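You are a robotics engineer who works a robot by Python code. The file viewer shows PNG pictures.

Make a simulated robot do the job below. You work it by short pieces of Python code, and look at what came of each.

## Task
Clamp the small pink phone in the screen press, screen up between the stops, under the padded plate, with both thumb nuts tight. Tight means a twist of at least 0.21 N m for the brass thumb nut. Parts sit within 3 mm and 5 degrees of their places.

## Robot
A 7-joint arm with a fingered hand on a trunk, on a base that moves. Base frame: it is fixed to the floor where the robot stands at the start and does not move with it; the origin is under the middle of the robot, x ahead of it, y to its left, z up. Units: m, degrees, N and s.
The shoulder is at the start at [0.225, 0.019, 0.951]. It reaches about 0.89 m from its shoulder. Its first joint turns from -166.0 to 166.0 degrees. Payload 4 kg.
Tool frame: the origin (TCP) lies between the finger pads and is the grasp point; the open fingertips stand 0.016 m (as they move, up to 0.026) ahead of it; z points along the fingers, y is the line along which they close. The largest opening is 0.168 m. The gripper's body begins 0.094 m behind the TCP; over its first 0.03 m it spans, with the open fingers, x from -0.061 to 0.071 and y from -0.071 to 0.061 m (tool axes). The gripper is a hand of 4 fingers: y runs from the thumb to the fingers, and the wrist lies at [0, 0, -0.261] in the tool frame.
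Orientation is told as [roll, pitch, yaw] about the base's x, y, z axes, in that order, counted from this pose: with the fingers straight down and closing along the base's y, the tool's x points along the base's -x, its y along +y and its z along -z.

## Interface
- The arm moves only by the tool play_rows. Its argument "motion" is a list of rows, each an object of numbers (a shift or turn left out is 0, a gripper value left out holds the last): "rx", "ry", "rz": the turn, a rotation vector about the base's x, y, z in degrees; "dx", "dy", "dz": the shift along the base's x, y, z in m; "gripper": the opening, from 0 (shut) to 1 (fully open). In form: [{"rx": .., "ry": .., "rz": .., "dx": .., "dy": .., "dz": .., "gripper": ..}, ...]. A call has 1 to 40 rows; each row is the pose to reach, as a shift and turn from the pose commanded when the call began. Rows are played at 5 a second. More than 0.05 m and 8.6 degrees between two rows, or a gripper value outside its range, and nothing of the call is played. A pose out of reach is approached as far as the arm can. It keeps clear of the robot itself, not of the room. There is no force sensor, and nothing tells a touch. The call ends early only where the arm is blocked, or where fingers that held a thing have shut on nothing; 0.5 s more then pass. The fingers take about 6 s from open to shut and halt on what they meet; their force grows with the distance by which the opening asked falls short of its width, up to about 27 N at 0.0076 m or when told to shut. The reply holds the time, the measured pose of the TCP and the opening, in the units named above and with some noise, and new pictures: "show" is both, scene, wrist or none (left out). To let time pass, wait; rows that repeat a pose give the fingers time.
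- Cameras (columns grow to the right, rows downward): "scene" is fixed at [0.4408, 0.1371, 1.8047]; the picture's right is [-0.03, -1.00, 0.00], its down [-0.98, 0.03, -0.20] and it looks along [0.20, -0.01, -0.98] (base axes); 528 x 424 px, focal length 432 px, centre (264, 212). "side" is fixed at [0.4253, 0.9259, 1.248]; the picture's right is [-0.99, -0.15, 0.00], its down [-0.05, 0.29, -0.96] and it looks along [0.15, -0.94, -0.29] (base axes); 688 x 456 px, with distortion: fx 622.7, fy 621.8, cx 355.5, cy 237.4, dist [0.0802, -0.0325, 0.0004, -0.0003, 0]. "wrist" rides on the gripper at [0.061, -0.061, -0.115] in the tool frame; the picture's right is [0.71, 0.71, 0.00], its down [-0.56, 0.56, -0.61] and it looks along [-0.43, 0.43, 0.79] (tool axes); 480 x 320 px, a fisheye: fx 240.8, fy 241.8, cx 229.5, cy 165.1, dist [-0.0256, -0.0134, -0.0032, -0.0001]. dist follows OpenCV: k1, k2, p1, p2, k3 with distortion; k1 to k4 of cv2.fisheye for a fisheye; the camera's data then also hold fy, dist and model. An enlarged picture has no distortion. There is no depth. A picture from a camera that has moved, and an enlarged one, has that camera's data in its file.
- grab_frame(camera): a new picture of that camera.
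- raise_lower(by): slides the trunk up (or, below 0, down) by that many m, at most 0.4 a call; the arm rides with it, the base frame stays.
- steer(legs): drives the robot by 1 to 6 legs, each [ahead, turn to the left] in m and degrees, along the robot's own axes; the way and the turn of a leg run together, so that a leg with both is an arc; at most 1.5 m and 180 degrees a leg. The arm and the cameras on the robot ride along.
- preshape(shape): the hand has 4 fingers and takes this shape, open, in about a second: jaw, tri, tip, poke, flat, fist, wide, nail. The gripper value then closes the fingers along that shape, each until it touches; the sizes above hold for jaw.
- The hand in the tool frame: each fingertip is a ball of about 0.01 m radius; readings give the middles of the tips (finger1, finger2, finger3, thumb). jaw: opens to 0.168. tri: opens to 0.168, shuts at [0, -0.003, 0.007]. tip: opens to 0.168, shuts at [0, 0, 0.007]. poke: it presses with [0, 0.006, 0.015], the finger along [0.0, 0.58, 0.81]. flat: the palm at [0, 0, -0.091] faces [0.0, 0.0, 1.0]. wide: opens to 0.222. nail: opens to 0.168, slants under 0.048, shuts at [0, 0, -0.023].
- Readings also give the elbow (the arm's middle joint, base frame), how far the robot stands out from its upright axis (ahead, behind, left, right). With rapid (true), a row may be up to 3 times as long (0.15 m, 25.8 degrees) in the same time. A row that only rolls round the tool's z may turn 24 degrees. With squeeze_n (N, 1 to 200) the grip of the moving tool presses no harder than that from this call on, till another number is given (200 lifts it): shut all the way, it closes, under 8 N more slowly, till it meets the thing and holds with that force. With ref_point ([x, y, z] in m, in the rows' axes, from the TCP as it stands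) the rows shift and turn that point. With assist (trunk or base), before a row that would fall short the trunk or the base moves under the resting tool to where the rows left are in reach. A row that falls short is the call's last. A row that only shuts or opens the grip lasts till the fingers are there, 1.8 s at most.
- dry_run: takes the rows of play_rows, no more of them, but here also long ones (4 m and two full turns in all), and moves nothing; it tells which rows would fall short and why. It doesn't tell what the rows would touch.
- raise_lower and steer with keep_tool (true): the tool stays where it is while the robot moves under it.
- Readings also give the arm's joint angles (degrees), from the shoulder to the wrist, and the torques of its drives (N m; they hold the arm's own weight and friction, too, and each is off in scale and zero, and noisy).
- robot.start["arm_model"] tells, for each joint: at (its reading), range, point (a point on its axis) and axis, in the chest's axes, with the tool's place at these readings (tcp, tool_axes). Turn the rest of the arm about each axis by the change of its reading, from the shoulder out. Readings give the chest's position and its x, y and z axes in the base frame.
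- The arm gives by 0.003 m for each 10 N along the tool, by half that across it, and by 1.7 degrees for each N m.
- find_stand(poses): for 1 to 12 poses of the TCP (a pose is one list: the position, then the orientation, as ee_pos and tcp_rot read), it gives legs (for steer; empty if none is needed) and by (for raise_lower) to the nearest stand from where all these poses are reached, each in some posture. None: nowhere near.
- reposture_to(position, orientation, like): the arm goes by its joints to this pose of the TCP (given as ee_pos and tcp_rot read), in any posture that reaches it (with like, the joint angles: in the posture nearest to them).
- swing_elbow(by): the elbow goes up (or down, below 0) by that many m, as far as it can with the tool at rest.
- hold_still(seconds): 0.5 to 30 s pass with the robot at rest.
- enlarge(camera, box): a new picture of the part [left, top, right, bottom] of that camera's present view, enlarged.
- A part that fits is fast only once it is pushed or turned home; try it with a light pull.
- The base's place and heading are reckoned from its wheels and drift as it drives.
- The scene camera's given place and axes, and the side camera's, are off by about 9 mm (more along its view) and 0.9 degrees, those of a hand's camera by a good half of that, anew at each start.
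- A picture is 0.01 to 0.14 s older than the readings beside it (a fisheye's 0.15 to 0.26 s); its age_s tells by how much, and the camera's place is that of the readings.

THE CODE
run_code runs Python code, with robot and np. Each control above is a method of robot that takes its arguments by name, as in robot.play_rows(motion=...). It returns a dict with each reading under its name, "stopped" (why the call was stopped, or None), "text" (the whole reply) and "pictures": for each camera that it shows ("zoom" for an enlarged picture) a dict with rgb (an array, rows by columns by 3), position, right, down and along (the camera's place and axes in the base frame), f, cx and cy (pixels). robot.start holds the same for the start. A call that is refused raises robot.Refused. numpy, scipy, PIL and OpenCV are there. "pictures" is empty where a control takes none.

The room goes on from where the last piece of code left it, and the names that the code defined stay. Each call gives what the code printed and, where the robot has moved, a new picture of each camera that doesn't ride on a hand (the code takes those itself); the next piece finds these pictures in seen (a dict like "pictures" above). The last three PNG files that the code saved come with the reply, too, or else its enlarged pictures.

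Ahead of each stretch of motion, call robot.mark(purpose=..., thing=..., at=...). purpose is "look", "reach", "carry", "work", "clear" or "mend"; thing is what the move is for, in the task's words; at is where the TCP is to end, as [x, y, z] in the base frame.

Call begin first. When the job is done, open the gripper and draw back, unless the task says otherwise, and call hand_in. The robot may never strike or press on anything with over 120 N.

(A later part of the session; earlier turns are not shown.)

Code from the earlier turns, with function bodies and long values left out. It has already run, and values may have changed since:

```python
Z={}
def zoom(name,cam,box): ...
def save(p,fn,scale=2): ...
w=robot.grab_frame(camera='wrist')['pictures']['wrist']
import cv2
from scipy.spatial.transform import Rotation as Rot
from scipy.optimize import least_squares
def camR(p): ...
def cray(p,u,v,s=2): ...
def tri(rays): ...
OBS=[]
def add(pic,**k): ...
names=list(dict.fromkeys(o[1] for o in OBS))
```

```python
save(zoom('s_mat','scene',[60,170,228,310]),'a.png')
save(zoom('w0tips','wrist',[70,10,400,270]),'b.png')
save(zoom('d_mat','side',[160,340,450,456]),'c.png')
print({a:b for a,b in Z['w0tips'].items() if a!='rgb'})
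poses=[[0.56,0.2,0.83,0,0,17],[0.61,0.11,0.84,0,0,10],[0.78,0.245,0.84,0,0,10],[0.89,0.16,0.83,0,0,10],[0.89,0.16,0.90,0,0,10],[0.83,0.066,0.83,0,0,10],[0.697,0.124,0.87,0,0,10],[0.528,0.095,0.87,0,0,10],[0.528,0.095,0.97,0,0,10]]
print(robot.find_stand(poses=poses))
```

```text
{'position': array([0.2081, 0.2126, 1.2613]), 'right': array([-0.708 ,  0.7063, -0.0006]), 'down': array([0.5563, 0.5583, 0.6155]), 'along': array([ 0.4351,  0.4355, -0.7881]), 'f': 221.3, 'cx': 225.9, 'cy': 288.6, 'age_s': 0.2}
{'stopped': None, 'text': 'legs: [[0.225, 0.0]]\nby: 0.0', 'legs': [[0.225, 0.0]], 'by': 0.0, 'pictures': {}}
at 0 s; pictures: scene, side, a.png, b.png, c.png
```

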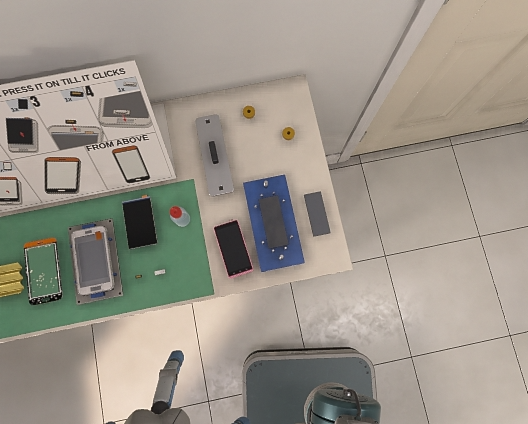

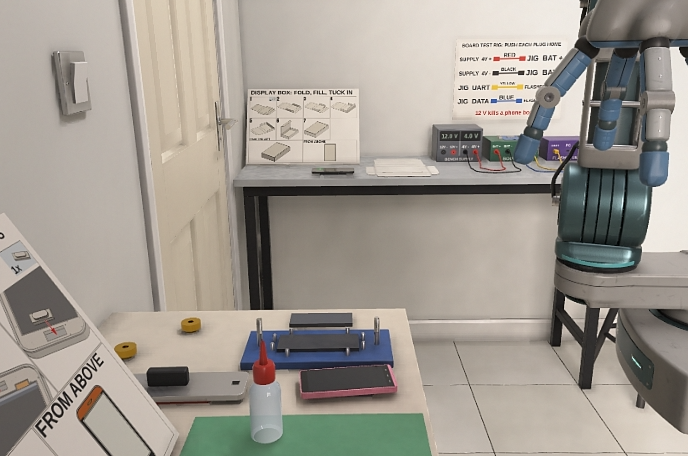

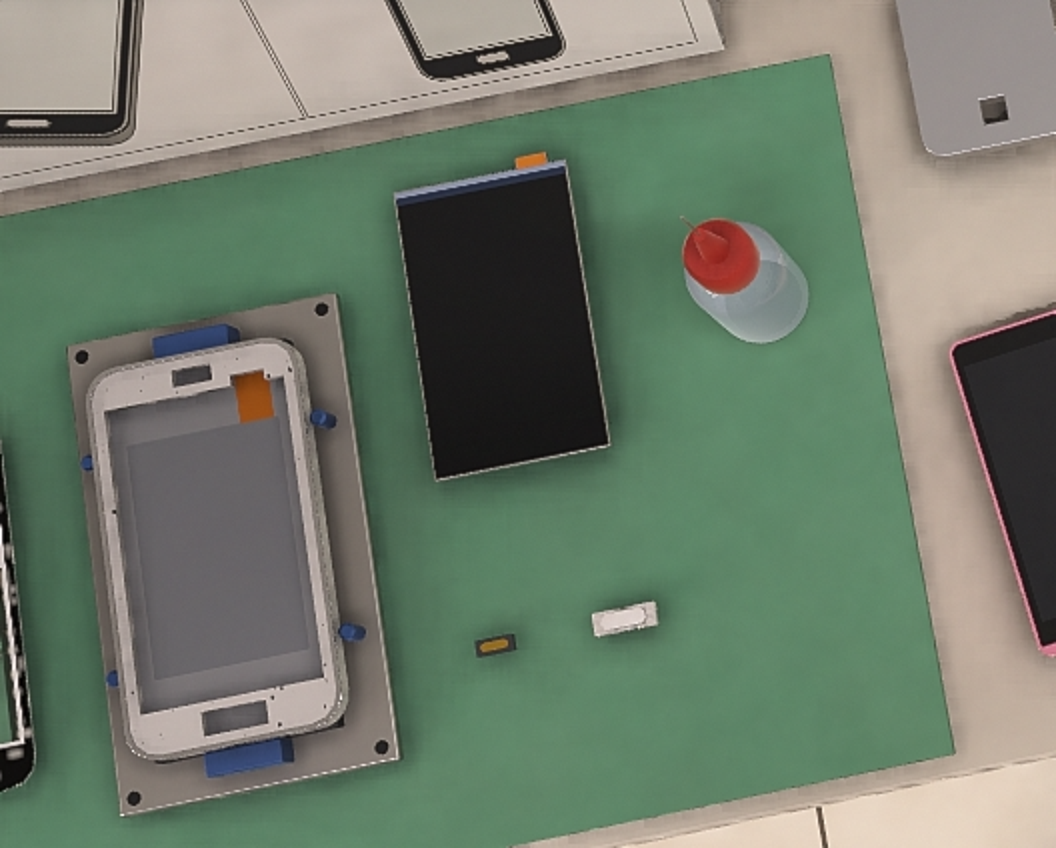

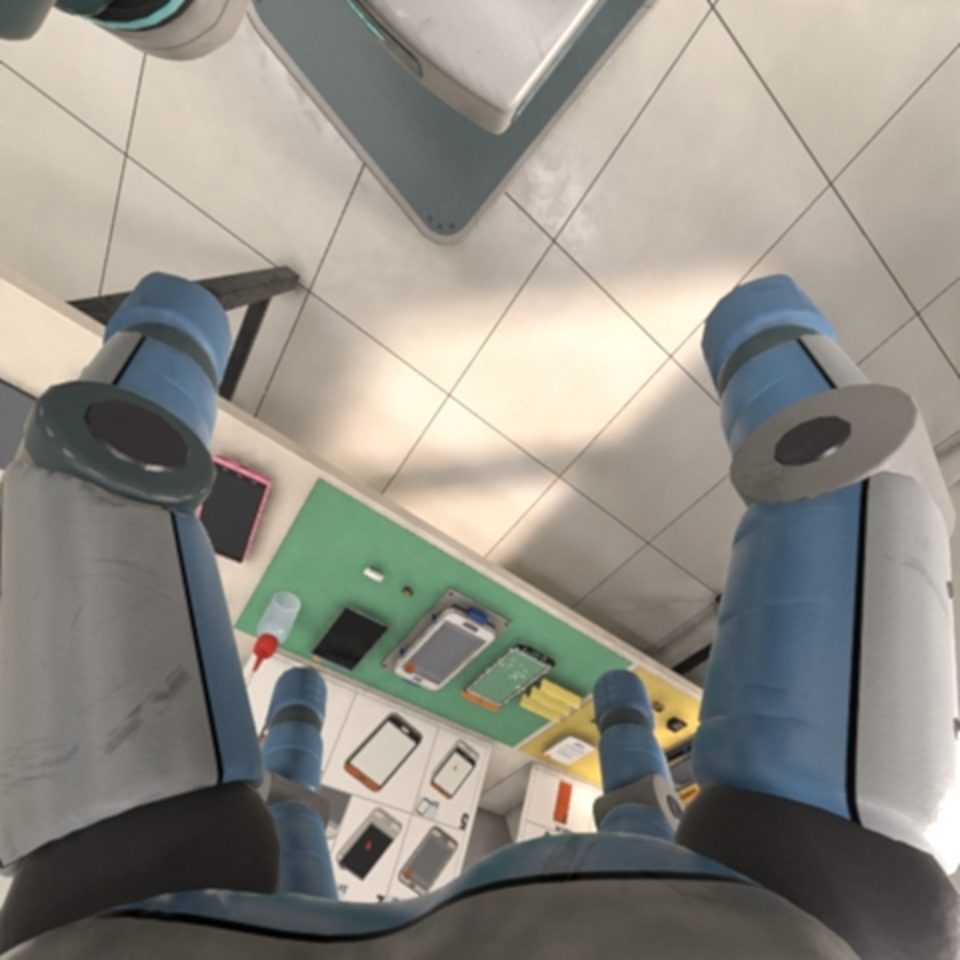

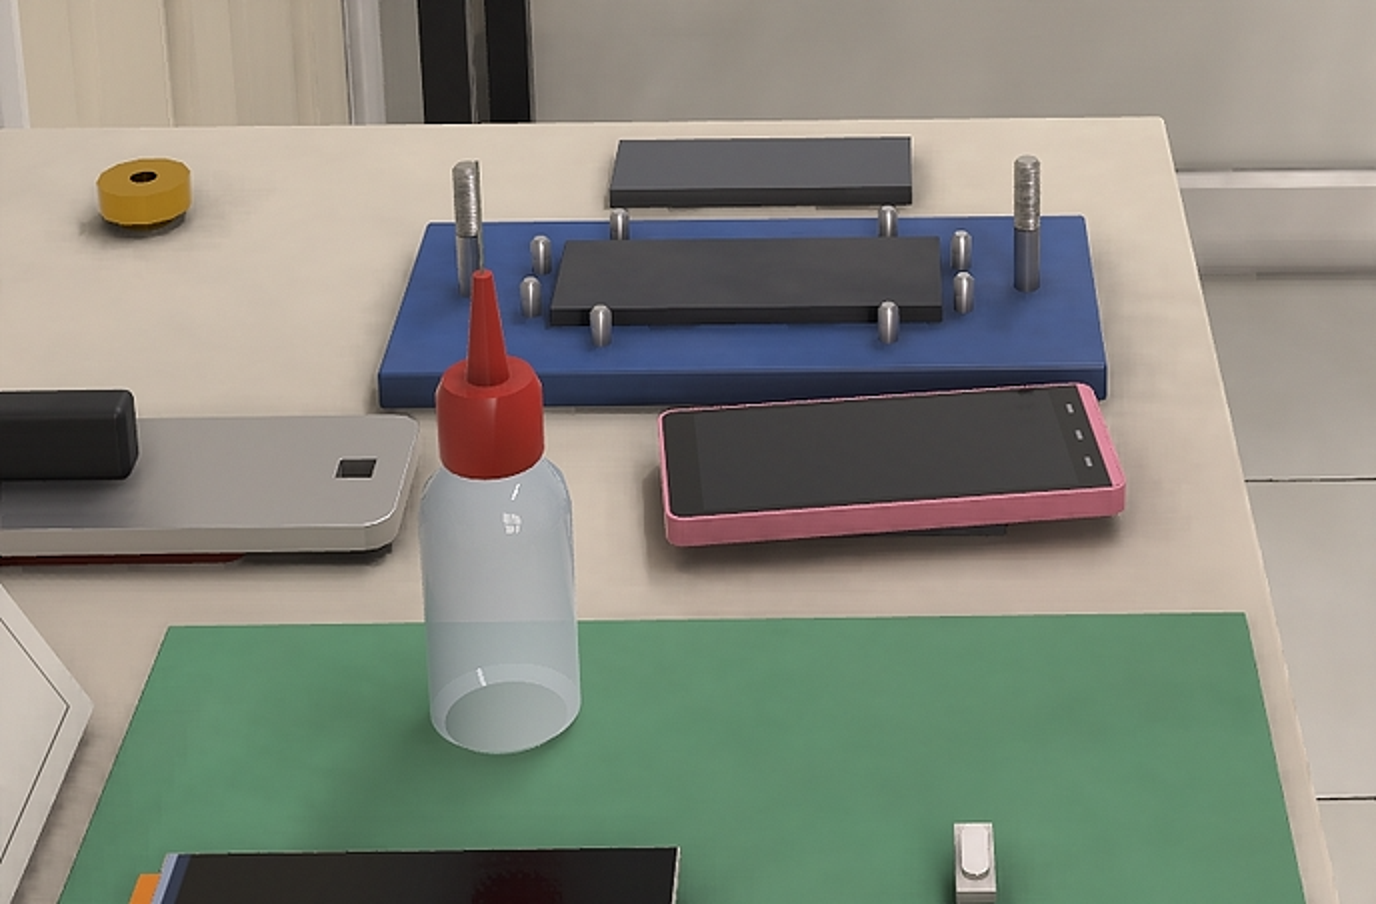

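```python
R0=np.diag([-1.,1,-1])
def toolR(rot): return Rot.from_euler('xyz',rot,degrees=True).as_matrix()@R0
add('s_mat',matF=(831,55),matN=(955,753),dNR=(610,446),dNL=(436,481),dFR=(566,160),jFR=(322,309),jNR=(381,747),jNL=(133,798),btn=(625,618),needle=(682,217),boardC=(724,48))
add('w0',matN=(439,204),matF=(229,572),dNR=(504,519),dNL=(613,574),dFR=(416,637),jNR=(763,490),jNL=(899,566),jFR=(600,666),k3=(208,184),k2=(243,200),k1=(278,215))
add('d_mat',matF=(169,627),matN=(1245,613),dNR=(680,847),dFR=(165,854),btn=(974,851),boardC=(93,706))
add('d_pressL',needle=(452,225))
add('s_phone',k1=(528,726),k2=(603,702),k3=(678,677)); add('d_pressR',k3=(975,602),k2=(992,650),k1=(1009,698))
# finger tips
KNOWN={}
r=robot.start; Rt=toolR(r['tcp_rot']); Pt=np.array(r['ee_pos'])
for n,t in zip(['t0f1','t0f2','t0f3','t0th'],[[.0935,0,.007],[0,.0935,.007],[-.0935,0,.007],[0,-.0935,.007]]): KNOWN[n]=(Pt+Rt@np.array(t),0.0005)
add('d_hand0',t0f3=(197,610),t0th=(762,520),t0f2=(1114,755))
add('s_hand0',t0f3=(606,138))
add('w0',t0f3=(392,735)); add('w0tips',t0f2=(621,697),t0th=(170,330),t0f1=(765,333))
SIG={n:0.0012 for n in KNOWN}
GROUPS={'pins':list('ABCDEFGH'),'bed':['bedFL','bedFR','bedNR','bedNL'],'base':['baseFL','baseFR','baseNR','baseNL'],'post':['postF','postN'],'nut':['nut1','nut2'],'mat':['matF','matN'],'pad':['padFL','padFR','padNR','padNL'],'jig':['jFR','jNR','jNL'],'keys':['k1','k2','k3'],'hole':['hFL','hFR','hNR','hNL']}
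def camof(pic): return {'s':0,'d':1,'w':2}[pic[0]]
CAM=np.zeros((3,6))
def pose(p,c,cam=None):
    cam=CAM if cam is None else cam
    R=camR(p); return np.array(p['position'])+R@cam[c,:3], R@Rot.from_rotvec(cam[c,3:]).as_matrix()
def wray(pic,u,v,s=2):
    o,R=pose(Z[pic],camof(pic)); return o,R@cray(Z[pic],u,v,s)
def onz(pic,u,v,z,s=2):
    o,d=wray(pic,u,v,s); return o+d*(z-o[2])/d[2]
def proj(pic,X,s=2):
    p=Z[pic];o,R=pose(p,camof(pic)); x=R.T@(np.array(X)-o)
    return np.array([x[0]/x[2]*p['f']+p['cx'],x[1]/x[2]*p['f']+p['cy']])*s
def BA(verbose=True):
    global CAM,PTS
    names=list(dict.fromkeys(o[1] for o in OBS)); idx={n:i for i,n in enumerate(names)}
    X0=np.array([KNOWN[n][0] if n in KNOWN else tri([wray(p,u,v) for p,m,u,v in OBS if m==n])[0] for n in names])
    cr=[cray(Z[p],u,v) for p,n,u,v in OBS]
    def res(x):
        cam=x[:18].reshape(3,6);X=x[18:].reshape(-1,3);out=[]
        P={p:pose(Z[p],camof(p),cam) for p in set(o[0] for o in OBS)}
        for (p,n,u,v),d in zip(OBS,cr):
            o,R=P[p];y=R.T@(X[idx[n]]-o)
            s=np.hypot(0.8/Z[p]['f'],SIG.get(n,0.0001)/y[2])
            out+=list((y[:2]/y[2]-d[:2]/d[2])/s)
        for n,(k,s) in KNOWN.items(): out+=list((X[idx[n]]-k)/s)
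        for g in GROUPS.values():
            z=X[[idx[n] for n in g],2];out+=list((z-z.mean())/0.0001)
        for c,k in enumerate([1,1,0.55]):
            out+=list(cam[c,:3]/(k*np.array([.005,.005,.008])))+list(cam[c,3:]/np.radians(0.55*k))
        return np.array(out)
    s=least_squares(res,np.r_[CAM.ravel(),X0.ravel()],x_scale=0.001)
    CAM=s.x[:18].reshape(3,6);PTS={n:s.x[18+3*i:21+3*i] for n,i in idx.items()}
    C=np.sqrt(np.diag(np.linalg.inv(s.jac.T@s.jac)))
    if verbose:
        print('cost',s.cost,len(s.fun)-len(s.x));print(CAM[:,:3],np.degrees(CAM[:,3:]))
        for i,o in enumerate(OBS):
            if np.hypot(*s.fun[2*i:2*i+2])>2: print('res',o,s.fun[2*i:2*i+2])
        for n,i in idx.items(): print(n,PTS[n],C[18+3*i:21+3*i])
BA()
Z['s_full']=robot.start['pictures']['scene']
zt=PTS['matF'][2]-0.001
for n,uv,z in [('tabFR',(303,75),zt),('tabNR',(353,269),zt),('tabF',(165,104),zt),('tabN',(0,342),zt),('wall',(340,163),0),('wall2',(528,128),0)]: print(n,onz('s_full',*uv,z,1))
```

```text
cost 17.95604710399422 108
[[-0.0062  0.0025  0.0085]
 [-0.0047 -0.0011  0.0122]
 [-0.0033 -0.0031  0.0069]] [[-0.0932 -0.1315  0.2175]
 [ 0.0361 -0.2206  0.2697]
 [-0.0212 -0.1672 -0.258 ]]
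postF [0.6956 0.1337 0.8753] [0.0026 0.0019 0.0019]
postN [0.5305 0.1052 0.8753] [0.0017 0.0017 0.0019]
A [0.6736 0.1443 0.8446] [0.0025 0.0019 0.0021]
B [0.6783 0.1169 0.8446] [0.0026 0.002  0.0021]
C [0.6485 0.1585 0.8446] [0.0024 0.0018 0.0021]
D [0.6595 0.0948 0.8446] [0.0025 0.002  0.0021]
E [0.5661 0.1443 0.8446] [0.0019 0.0017 0.0021]
F [0.577  0.0807 0.8446] [0.002  0.002  0.0021]
G [0.5472 0.1224 0.8446] [0.0018 0.0018 0.0021]
H [0.5519 0.0951 0.8446] [0.0019 0.0019 0.0021]
bedFL [0.6656 0.1514 0.8393] [0.0025 0.0019 0.0021]
bedFR [0.6734 0.1069 0.8393] [0.0025 0.002  0.0021]
bedNR [0.5598 0.0877 0.8393] [0.0019 0.0019 0.0021]
bedNL [0.5522 0.1322 0.8393] [0.0018 0.0017 0.0021]
padFL [0.6756 0.0466 0.8288] [0.0026 0.0023 0.0023]
padFR [0.6825 0.0077 0.8288] [0.0027 0.0025 0.0023]
padNR [ 0.5846 -0.0088  0.8288] [0.0022 0.0024 0.0023]
padNL [0.5778 0.0301 0.8288] [0.0021 0.0022 0.0023]
baseFL [0.7068 0.1857 0.8332] [0.0027 0.0019 0.0022]
baseFR [0.7236 0.0887 0.8332] [0.0029 0.0022 0.0022]
baseNR [0.5187 0.0536 0.8332] [0.0018 0.002  0.0022]
baseNL [0.5021 0.1507 0.8333] [0.0016 0.0016 0.0022]
nut1 [0.8812 0.1682 0.837 ] [0.0038 0.0024 0.0022]
nut2 [0.8241 0.0763 0.837 ] [0.0035 0.0025 0.0022]
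hFL [0.6998 0.243  0.8334] [0.0026 0.0018 0.0021]
hFR [0.7015 0.233  0.8334] [0.0026 0.0018 0.0021]
hNR [0.6916 0.2315 0.8334] [0.0026 0.0018 0.0021]
hNL [0.6897 0.2413 0.8334] [0.0026 0.0018 0.0021]
matF [0.7227 0.3011 0.8229] [0.0028 0.0019 0.0022]
matN [0.4564 0.2555 0.823 ] [0.0013 0.0014 0.0022]
dNR [0.5722 0.3805 0.8337] [0.0019 0.0017 0.0022]
dNL [0.5606 0.4436 0.8368] [0.0021 0.002  0.0029]
dFR [0.6818 0.3993 0.8335] [0.0026 0.002  0.0022]
jFR [0.6273 0.4897 0.832 ] [0.0025 0.0022 0.0027]
jNR [0.4651 0.4617 0.832 ] [0.0016 0.0019 0.0027]
jNL [0.45   0.5506 0.832 ] [0.0017 0.0023 0.0027]
btn [0.5086 0.3737 0.8346] [0.0016 0.0016 0.0022]
needle [0.6278 0.3256 0.9675] [0.0021 0.0016 0.0014]
boardC [0.725  0.3411 0.8269] [0.0028 0.002  0.0022]
k3 [0.5089 0.1827 0.8364] [0.0016 0.0015 0.0021]
k2 [0.5048 0.1966 0.8364] [0.0015 0.0015 0.0021]
k1 [0.5008 0.2103 0.8364] [0.0015 0.0015 0.0021]
t0f3 [0.3629 0.2732 1.1398] [0.0005 0.0005 0.0005]
t0th [0.2693 0.1794 1.1397] [0.0005 0.0005 0.0005]
t0f2 [0.2691 0.3667 1.14  ] [0.0005 0.0005 0.0005]
t0f1 [0.1755 0.2732 1.1398] [0.0005 0.0005 0.0005]
tabFR [0.9792 0.0335 0.8219]
tabNR [ 0.5026 -0.0549  0.8219]
tabF [0.9136 0.3714 0.8219]
tabN [0.3696 0.7214 0.8219]
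wall [ 1.0129 -0.1989  0.    ]
wall2 [ 1.147  -1.0368  0.    ]
at 0 s; pictures: none, as the robot has not moved
```

```python
print('leg',onz('w0tips',293,280,0))
def phone_fit(pic,z):
    im=Z[pic]['rgb'].astype(float)
    m=((im[...,0]-im[...,1])>45)&(im[...,2]>im[...,1])
    v,u=np.nonzero(m)
    P=np.array([onz(pic,a+.5,b+.5,z,1)[:2] for a,b in zip(u,v)])
    (cx,cy),(w_,h_),a=cv2.minAreaRect((P*1000).astype(np.float32))
    return cx,cy,w_,h_,a
print(phone_fit('s_phone',PTS['k1'][2]))
zp=PTS['hFL'][2]
hf=np.mean([onz('s_plate',*uv,zp) for uv in[(387,95),(427,87),(433,125),(394,132)]],0); hn=np.mean([PTS[k] for k in GROUPS['hole']],0)
print(hf,hn,np.linalg.norm(hf-hn),np.linalg.norm(PTS['postF']-PTS['postN']),np.degrees(np.arctan2(*(hf-hn)[1::-1])),np.degrees(np.arctan2(*(PTS['postF']-PTS['postN'])[1::-1])))
def onplane(pic,u,v,P,n,s=2):
    o,d=wray(pic,u,v,s); return o+d*((np.array(P)-o)@n)/(d@n)
pc=(hf+hn)/2; ax=(hf-hn)/np.linalg.norm(hf-hn); nn=np.cross([0,0,1],ax)
print('handle top',onplane('d_plate',360,290,pc,nn))
AM=robot.start['arm_model']
def fk(q):
    R=np.eye(3);t=np.zeros(3)
    for i in range(7):
        a=np.array(AM['axis'][i]);a=a/np.linalg.norm(a);p=np.array(AM['point'][i])
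        Ri=Rot.from_rotvec(a*np.radians(q[i]-AM['at'][i])).as_matrix()
        t=t+R@(p-Ri@p);R=R@Ri
    return R@np.array(AM['tcp'])+t,R@np.array(AM['tool_axes']).T
def ik(P,yaw,chest,q0):
    Rd=toolR([0,0,yaw]);lo,hi=np.array(AM['range']).T
    def f(q):
        p,R=fk(q);return np.r_[(p+chest-P)*1000,Rot.from_matrix(R@Rd.T).as_rotvec()*300,(q-q0)*0.002]
    s=least_squares(f,np.clip(q0,lo+.1,hi-.1),bounds=(lo,hi));return s.x,np.linalg.norm(s.fun[:6])
for d in(0.16,0.19,0.22):
    q=np.array(AM['at'])
    for P in[(0.555,0.21,0.84),(0.613,0.12,0.85),(0.778,0.25,0.85),(0.881,0.168,0.84),(0.881,0.168,0.91),(0.696,0.134,0.88),(0.53,0.105,0.88)]:
        q,e=ik(np.array(P),10,np.array([d,0,1.03]),q);print(d,P,q.round(0),round(e,1))
save(zoom('s_wall','scene',[150,20,400,200]),'a.png')
save(zoom('d_wall','side',[40,220,220,360]),'b.png')
save(zoom('d_top','side',[480,0,688,140]),'c.png')
```

```text
leg [0.5468 0.0065 0.    ]
(554.9904174804688, 211.10574340820312, 121.83296203613281, 57.951011657714844, 16.21014976501465)
[0.8607 0.2667 0.8334] [0.6956 0.2372 0.8334] 0.16762959782249953 0.1676176285220222 10.12551446865084 9.77617543200036
handle top [0.7777 0.2518 0.8549]
0.16 (0.555, 0.21, 0.84) [ 21. -77.  13. 121.   0.  45. -44.] 0.0
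0.16 (0.613, 0.12, 0.85) [ 31. -71.  12. 121.   0.  47. -61.] 0.0
0.16 (0.778, 0.25, 0.85) [  8. -42.  42.  73.   0.  65. -65.] 0.0
0.16 (0.881, 0.168, 0.84) [  4. -24.  58.  47.   0.  75. -80.] 0.0
0.16 (0.881, 0.168, 0.91) [ -0. -19.  55.  39.   0.  86. -81.] 0.0
0.16 (0.696, 0.134, 0.88) [ 19. -50.  17. 106.   0.  56. -69.] 0.0
0.16 (0.53, 0.105, 0.88) [ 24. -72. -10. 139.   0.  51. -52.] 0.0
0.19 (0.555, 0.21, 0.84) [ 20. -80.  10. 126.   0.  44. -39.] 0.0
0.19 (0.613, 0.12, 0.85) [ 31. -74.   8. 127.   0.  46. -57.] 0.0
0.19 (0.778, 0.25, 0.85) [ 10. -47.  38.  81.   0.  62. -63.] 0.0
0.19 (0.881, 0.168, 0.84) [  9. -31.  50.  60.   0.  69. -77.] 0.0
0.19 (0.881, 0.168, 0.91) [  6. -28.  46.  54.   0.  80. -78.] 0.0
0.19 (0.696, 0.134, 0.88) [ 23. -57.  14. 111.   0.  55. -66.] 0.0
0.19 (0.53, 0.105, 0.88) [ 29. -82. -11. 141.   0.  51. -46.] 0.0
0.22 (0.555, 0.21, 0.84) [ 18. -84.   6. 131.   0.  43. -34.] 0.0
0.22 (0.613, 0.12, 0.85) [ 30. -77.   3. 132.   0.  45. -53.] 0.0
0.22 (0.778, 0.25, 0.85) [ 11. -51.  33.  88.   0.  59. -60.] 0.0
0.22 (0.881, 0.168, 0.84) [ 12. -37.  45.  71.   0.  65. -75.] 0.0
0.22 (0.881, 0.168, 0.91) [ 11. -35.  40.  65.   0.  75. -76.] 0.0
0.22 (0.696, 0.134, 0.88) [ 25. -62.  10. 116.   0.  54. -62.] 0.0
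0.22 (0.53, 0.105, 0.88) [ 30. -90. -14. 143.   0.  51. -39.] 0.0
at 0 s; pictures: a.png, b.png, c.png
```

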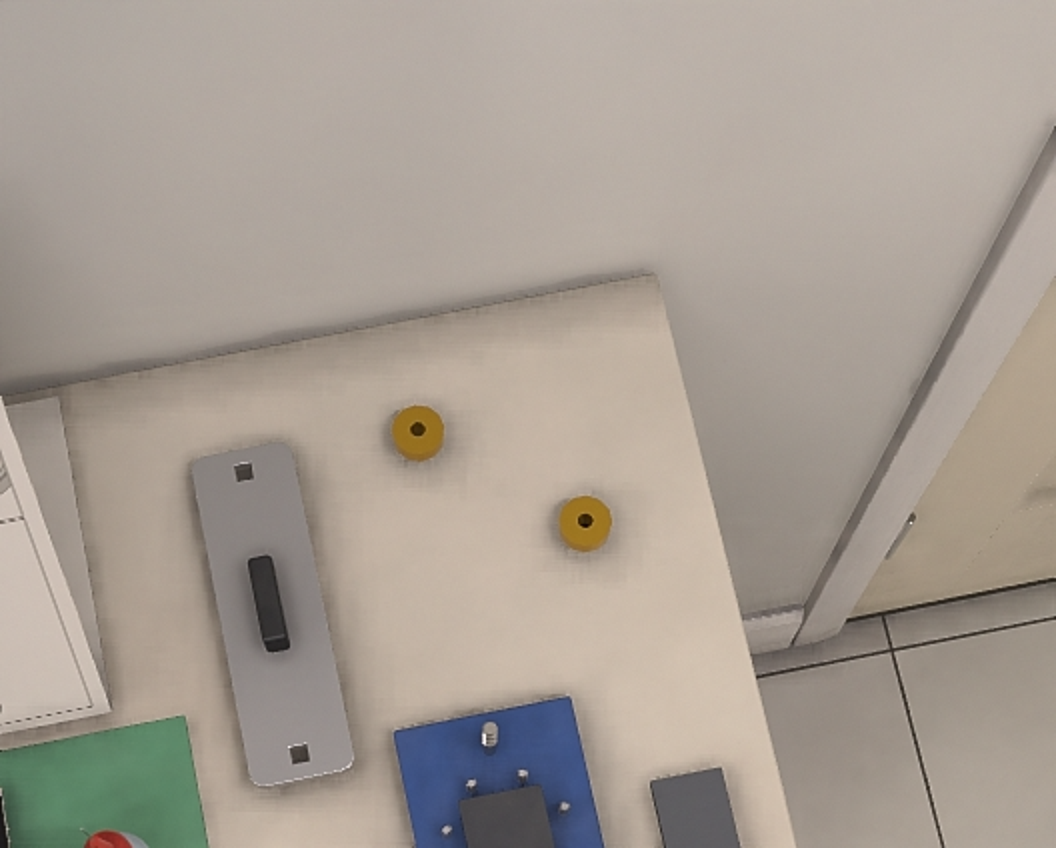

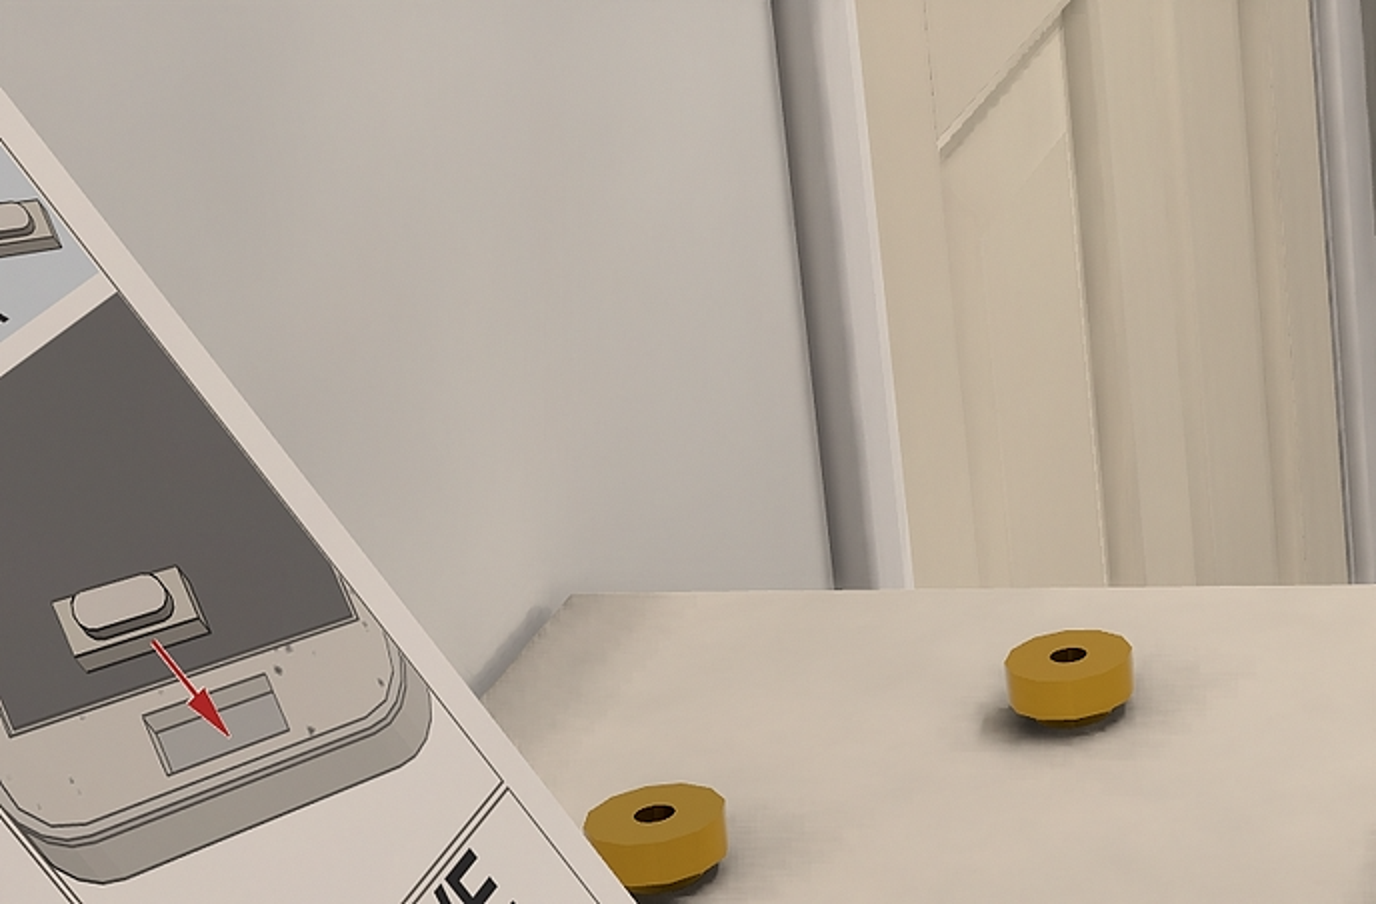

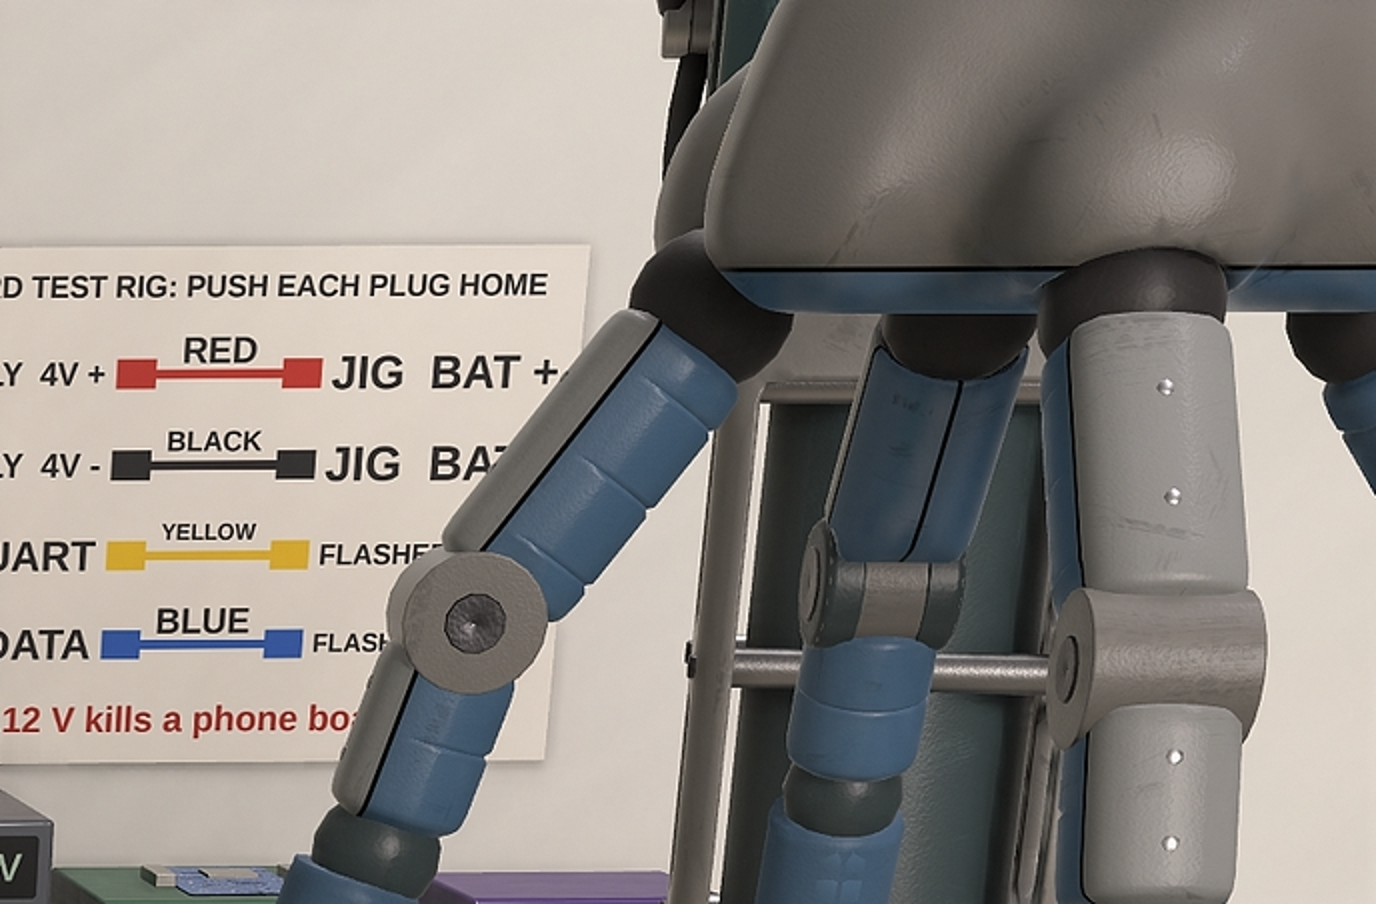

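```python
def show(r):
    print({k:r[k] for k in ['stopped','time_s','ee_pos','tcp_rot','width','fingertips','joint angles','joint torques','chest position','robot x, y, heading'] if k in r})
robot.mark(purpose='reach',thing='small pink phone',at=[0.555,0.211,0.841])
r=robot.steer(legs=[[0.155,0]]);show(r)
r=robot.preshape(shape='tip');show(r);print(r['text'])
w=robot.grab_frame(camera='wrist');print(w.keys());save(w['pictures']['wrist'],'c.png')
```

```text
{'stopped': None, 'time_s': 1.6, 'ee_pos': [0.4246, 0.2733, 1.1465], 'tcp_rot': [0.1, 0.0, 0.1], 'width': 0.168, 'fingertips': [[0.0929, 0.0003, 0.007], [-0.0006, 0.0931, 0.0076], [-0.0932, 0.0009, 0.007], [-0.0003, -0.0939, 0.007]], 'joint angles': [-6.7, -73.4, -9.6, 83.9, -0.2, 105.6, -9.7], 'joint torques': [-0.42, 0.42, -6.25, -5.54, 0.1, 0.15, -0.03], 'chest position': [0.1571, -0.0001, 1.0307], 'robot x, y, heading': [0.156, -0.0014, -0.1]}
{'stopped': None, 'time_s': 2.5, 'ee_pos': [0.4245, 0.2752, 1.1465], 'tcp_rot': [0.1, -0.1, 0.1], 'width': 0.168, 'fingertips': [[0.1222, 0.0005, -0.0106], [-0.0006, 0.0931, 0.0076], [-0.1225, 0.0008, -0.0107], [-0.0003, -0.0939, 0.007]], 'joint angles': [-6.7, -73.4, -9.6, 83.9, -0.2, 105.6, -9.7], 'joint torques': [-0.41, 0.5, -6.19, -5.62, -0.02, 0.17, 0.03], 'chest position': [0.1559, 0.0005, 1.0304], 'robot x, y, heading': [0.1557, -0.0014, -0.2]}
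time_s: 2.5
ee_pos: [0.4245, 0.2752, 1.1465]
tcp_rot: [0.1, -0.1, 0.1]
width: 0.168
shape: tip
fingertips: [[0.1222, 0.0005, -0.0106], [-0.0006, 0.0931, 0.0076], [-0.1225, 0.0008, -0.0107], [-0.0003, -0.0939, 0.007]]
joint angles: [-6.7, -73.4, -9.6, 83.9, -0.2, 105.6, -9.7]
joint torques: [-0.41, 0.5, -6.19, -5.62, -0.02, 0.17, 0.03]
elbow: [0.3785, 0.0109, 1.2967]
trunk travel left (down, up): [-0.515, 0.075]
robot x, y, heading: [0.1557, -0.0014, -0.2]
stands out: [0.405, 0.264, 0.379, 0.267]
chest position: [0.1559, 0.0005, 1.0304]
chest axes: [[1.0, 0.0008, 0.0], [-0.0008, 1.0, -0.0001], [0.0, 0.0001, 1.0]]
dict_keys(['stopped', 'text', 'taken', 'pictures'])
at 2 s; pictures: scene, side, c.png
```

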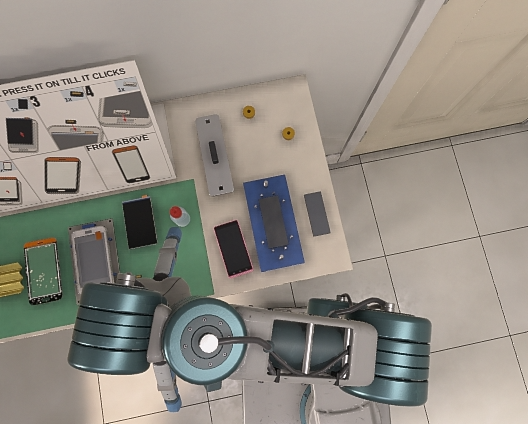

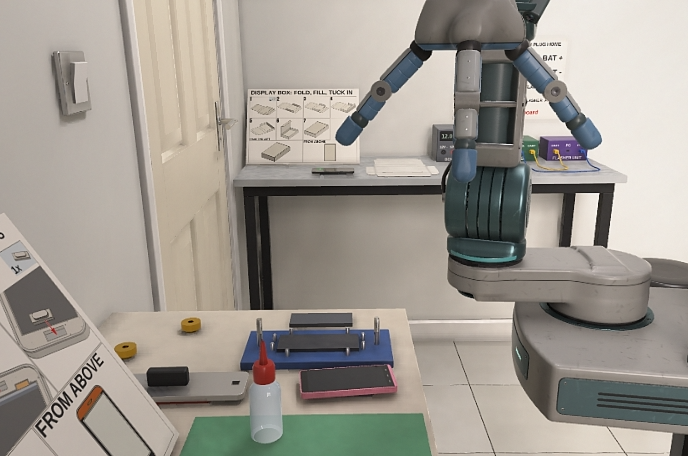

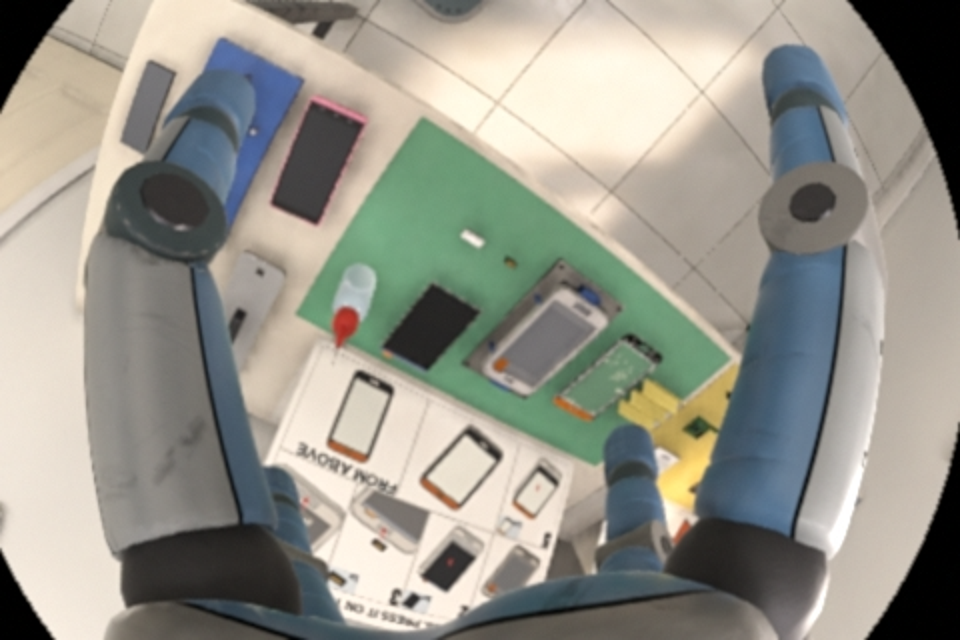

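```python
for i in range(4):
    w=robot.grab_frame(camera='wrist');p=w['pictures']['wrist'];print(w['text'][:100],p['position'],p['right'],p['along'])
save(zoom('w1','wrist',[100,10,320,200]),'a.png')
save(zoom('d_hand1','side',[325,20,615,190]),'b.png')
save(zoom('s_hand1','scene',[125,220,213,290]),'c.png')
print(Z['w1']['position'])
```

```text
taken [0.3634 0.2111 1.2621] [-0.7064  0.7078 -0.0013] [ 0.4359  0.4337 -0.7886]
taken [0.3634 0.2111 1.2621] [-0.7064  0.7078 -0.0013] [ 0.4359  0.4337 -0.7886]
taken [0.3634 0.2111 1.2621] [-0.7064  0.7078 -0.0013] [ 0.4359  0.4337 -0.7886]
taken [0.3634 0.2111 1.2621] [-0.7064  0.7078 -0.0013] [ 0.4359  0.4337 -0.7886]
[0.3634 0.2111 1.2621]
at 2 s; pictures: a.png, b.png, c.png
```

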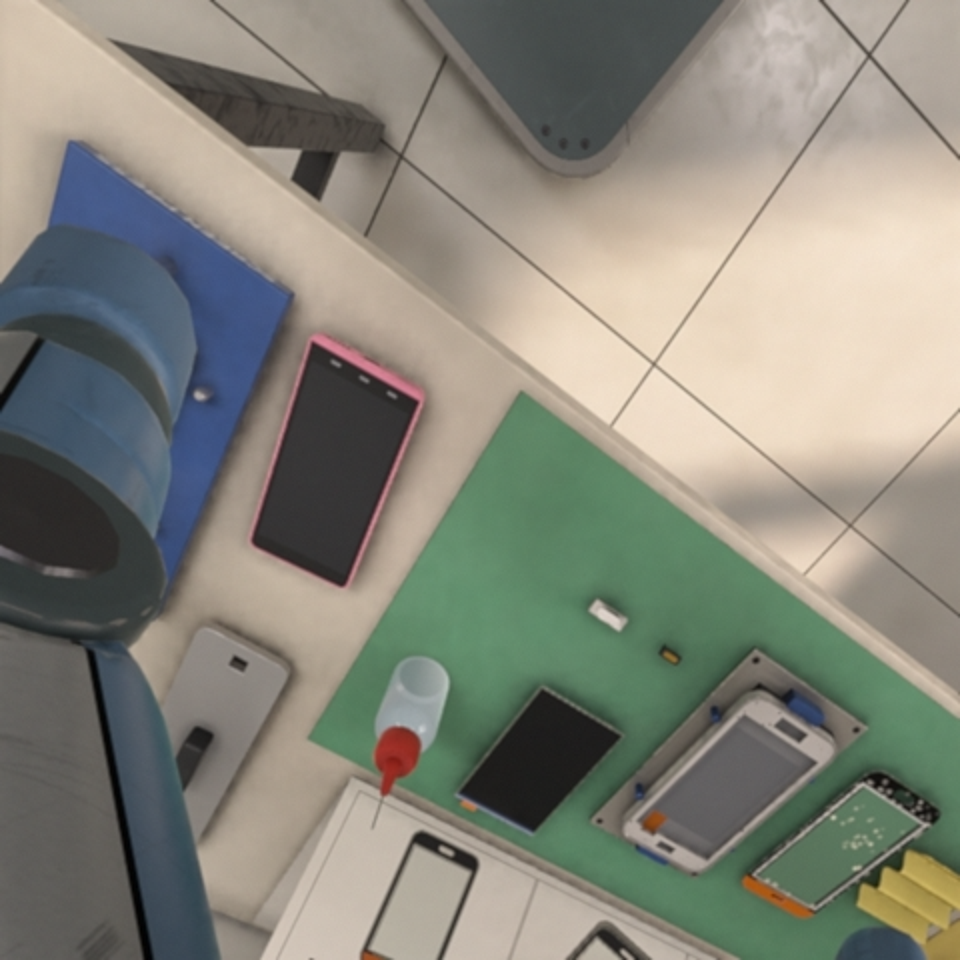

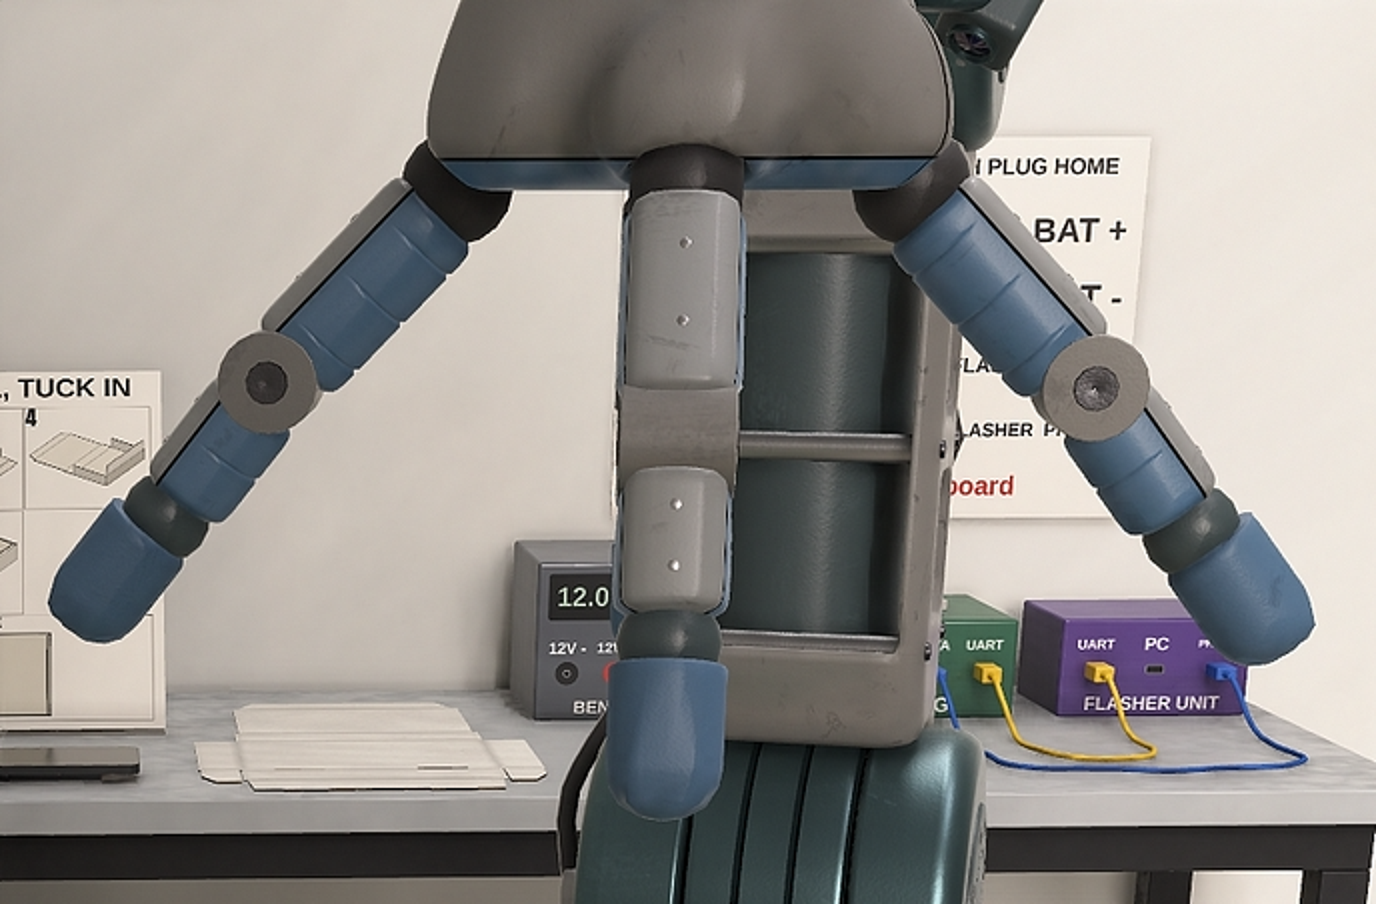

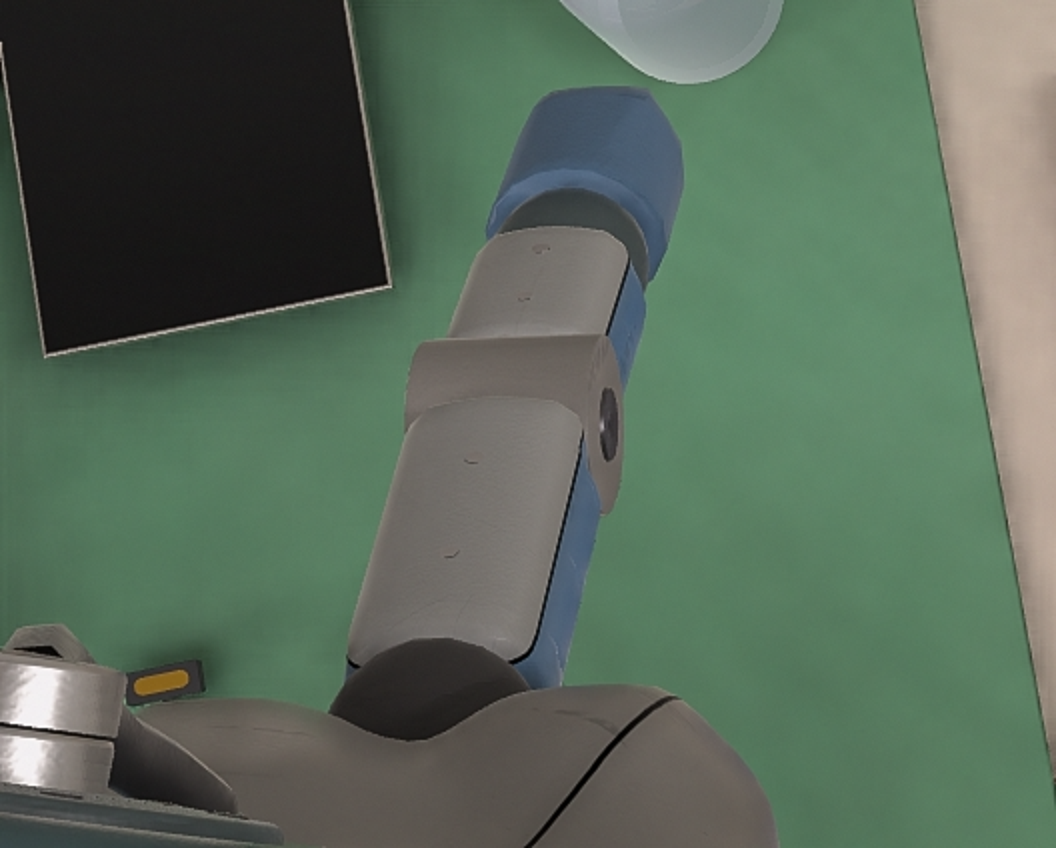

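```python
CMD=dict(p=np.array([0.4245,0.2733,1.1467]),yaw=0.03,w=0.168)
LOG=[]
def rows_to(wps,v=0.03,vr=8.0,ease=True,vw=0.0065):
    # wps: list of (pos,yaw,width); a flowing path through them
    K=[np.r_[CMD['p'],CMD['yaw'],CMD['w']]]
    for p,y,w in wps:
        K.append(np.r_[K[-1][:3] if p is None else p,K[-1][3] if y is None else y,K[-1][4] if w is None else w])
    K=np.array(K);D=np.diff(K,axis=0)
    L=np.maximum.reduce([np.linalg.norm(D[:,:3],axis=1)/v,abs(D[:,3])/vr,abs(D[:,4])/vw])+1e-9
    S=np.r_[0,np.cumsum(L)]
    n=max(1,int(np.ceil(S[-1]-1e-6)))
    wt=np.ones(n)
    if ease and n>=2: wt=np.r_[0.4,np.ones(n-1),0.6,0.25] if n>2 else np.array([0.6,1,0.5])
    s=np.cumsum(wt)/wt.sum()*S[-1]
    Q=np.array([np.interp(s,S,K[:,j]) for j in range(5)]).T
    rows=[]
    for q in Q:
        d=q-K[0];row=dict(dx=float(d[0]),dy=float(d[1]),dz=float(d[2]),rz=float(d[3]))
        if np.any(abs(D[:,4])>1e-9): row['gripper']=float(np.clip(q[4]/0.168,0,1))
        rows.append(row)
    return rows,K[-1]
def go(wps,v=0.03,vr=8.0,ease=True,vw=0.0065,**kw):
    rows,k=rows_to(wps,v,vr,ease,vw)
    r=robot.play_rows(motion=rows,**kw)
    CMD.update(p=k[:3].copy(),yaw=k[3],w=k[4]);LOG.append((k.copy(),r));show(r)
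    print('meas-cmd mm',((np.array(r['ee_pos'])-k[:3])*1000).round(1))
    if r['stopped']: print(r['text'])
    return r
add('w1',matN=(521,391),matF=(309,739),k3=(335,363),k2=(363,379),k1=(392,395),dNR=(544,686),dNL=(623,736),dFR=(457,795),jNR=(756,660),jNL=(856,730),jFR=(600,821),baseNR=(71,141),baseNL=(293,296),needle=(373,829),boardC=(353,778))
BA(False);print(CAM,PTS['k2'],PTS['postF'],phone_fit('s_phone',PTS['k1'][2]))
f=phone_fit('s_phone',PTS['k1'][2]);a=np.radians(f[4]);g=np.array(f[:2])/1000+0.004*np.array([np.cos(a),np.sin(a)])
robot.mark(purpose='reach',thing='small pink phone',at=[g[0],g[1],0.841])
r=go([(np.r_[g-[0.015,-0.005],0.95],16.2,0.085),(np.r_[g,0.872],16.2,0.061)],v=0.03)
save(zoom('w2','wrist',[110,20,350,260]),'a.png')
save(zoom('d_hand2','side',[280,300,420,410]),'b.png')
```

```text
[[-0.0049  0.0027 -0.0005  0.0009  0.0046  0.0185]
 [-0.0164 -0.0014  0.0073 -0.0004  0.0094  0.0096]
 [-0.0013 -0.0023  0.006   0.0035 -0.0134  0.0049]] [0.5069 0.1913 0.831 ] [0.6997 0.1246 0.8705] (558.10498046875, 205.27597045898438, 123.66390228271484, 58.801177978515625, 15.319761276245117)
{'stopped': None, 'time_s': 6.8, 'ee_pos': [0.5634, 0.2062, 0.8705], 'tcp_rot': [-0.2, 0.2, 16.2], 'width': 0.0579, 'fingertips': [[0.1228, 0.0006, -0.0118], [-0.0002, 0.0358, 0.006], [-0.1234, -0.0006, -0.0122], [0.0003, -0.0382, 0.0061]], 'joint angles': [15.6, -68.9, 7.4, 122.0, 0.0, 50.7, -52.9], 'joint torques': [-0.18, -0.05, -9.62, -4.86, 0.1, 0.08, 0.08], 'chest position': [0.156, 0.0005, 1.0304], 'robot x, y, heading': [0.1557, -0.0014, -0.2]}
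meas-cmd mm [ 1.4 -0.1 -1.5]
at 7 s; pictures: scene, side, a.png, b.png
```

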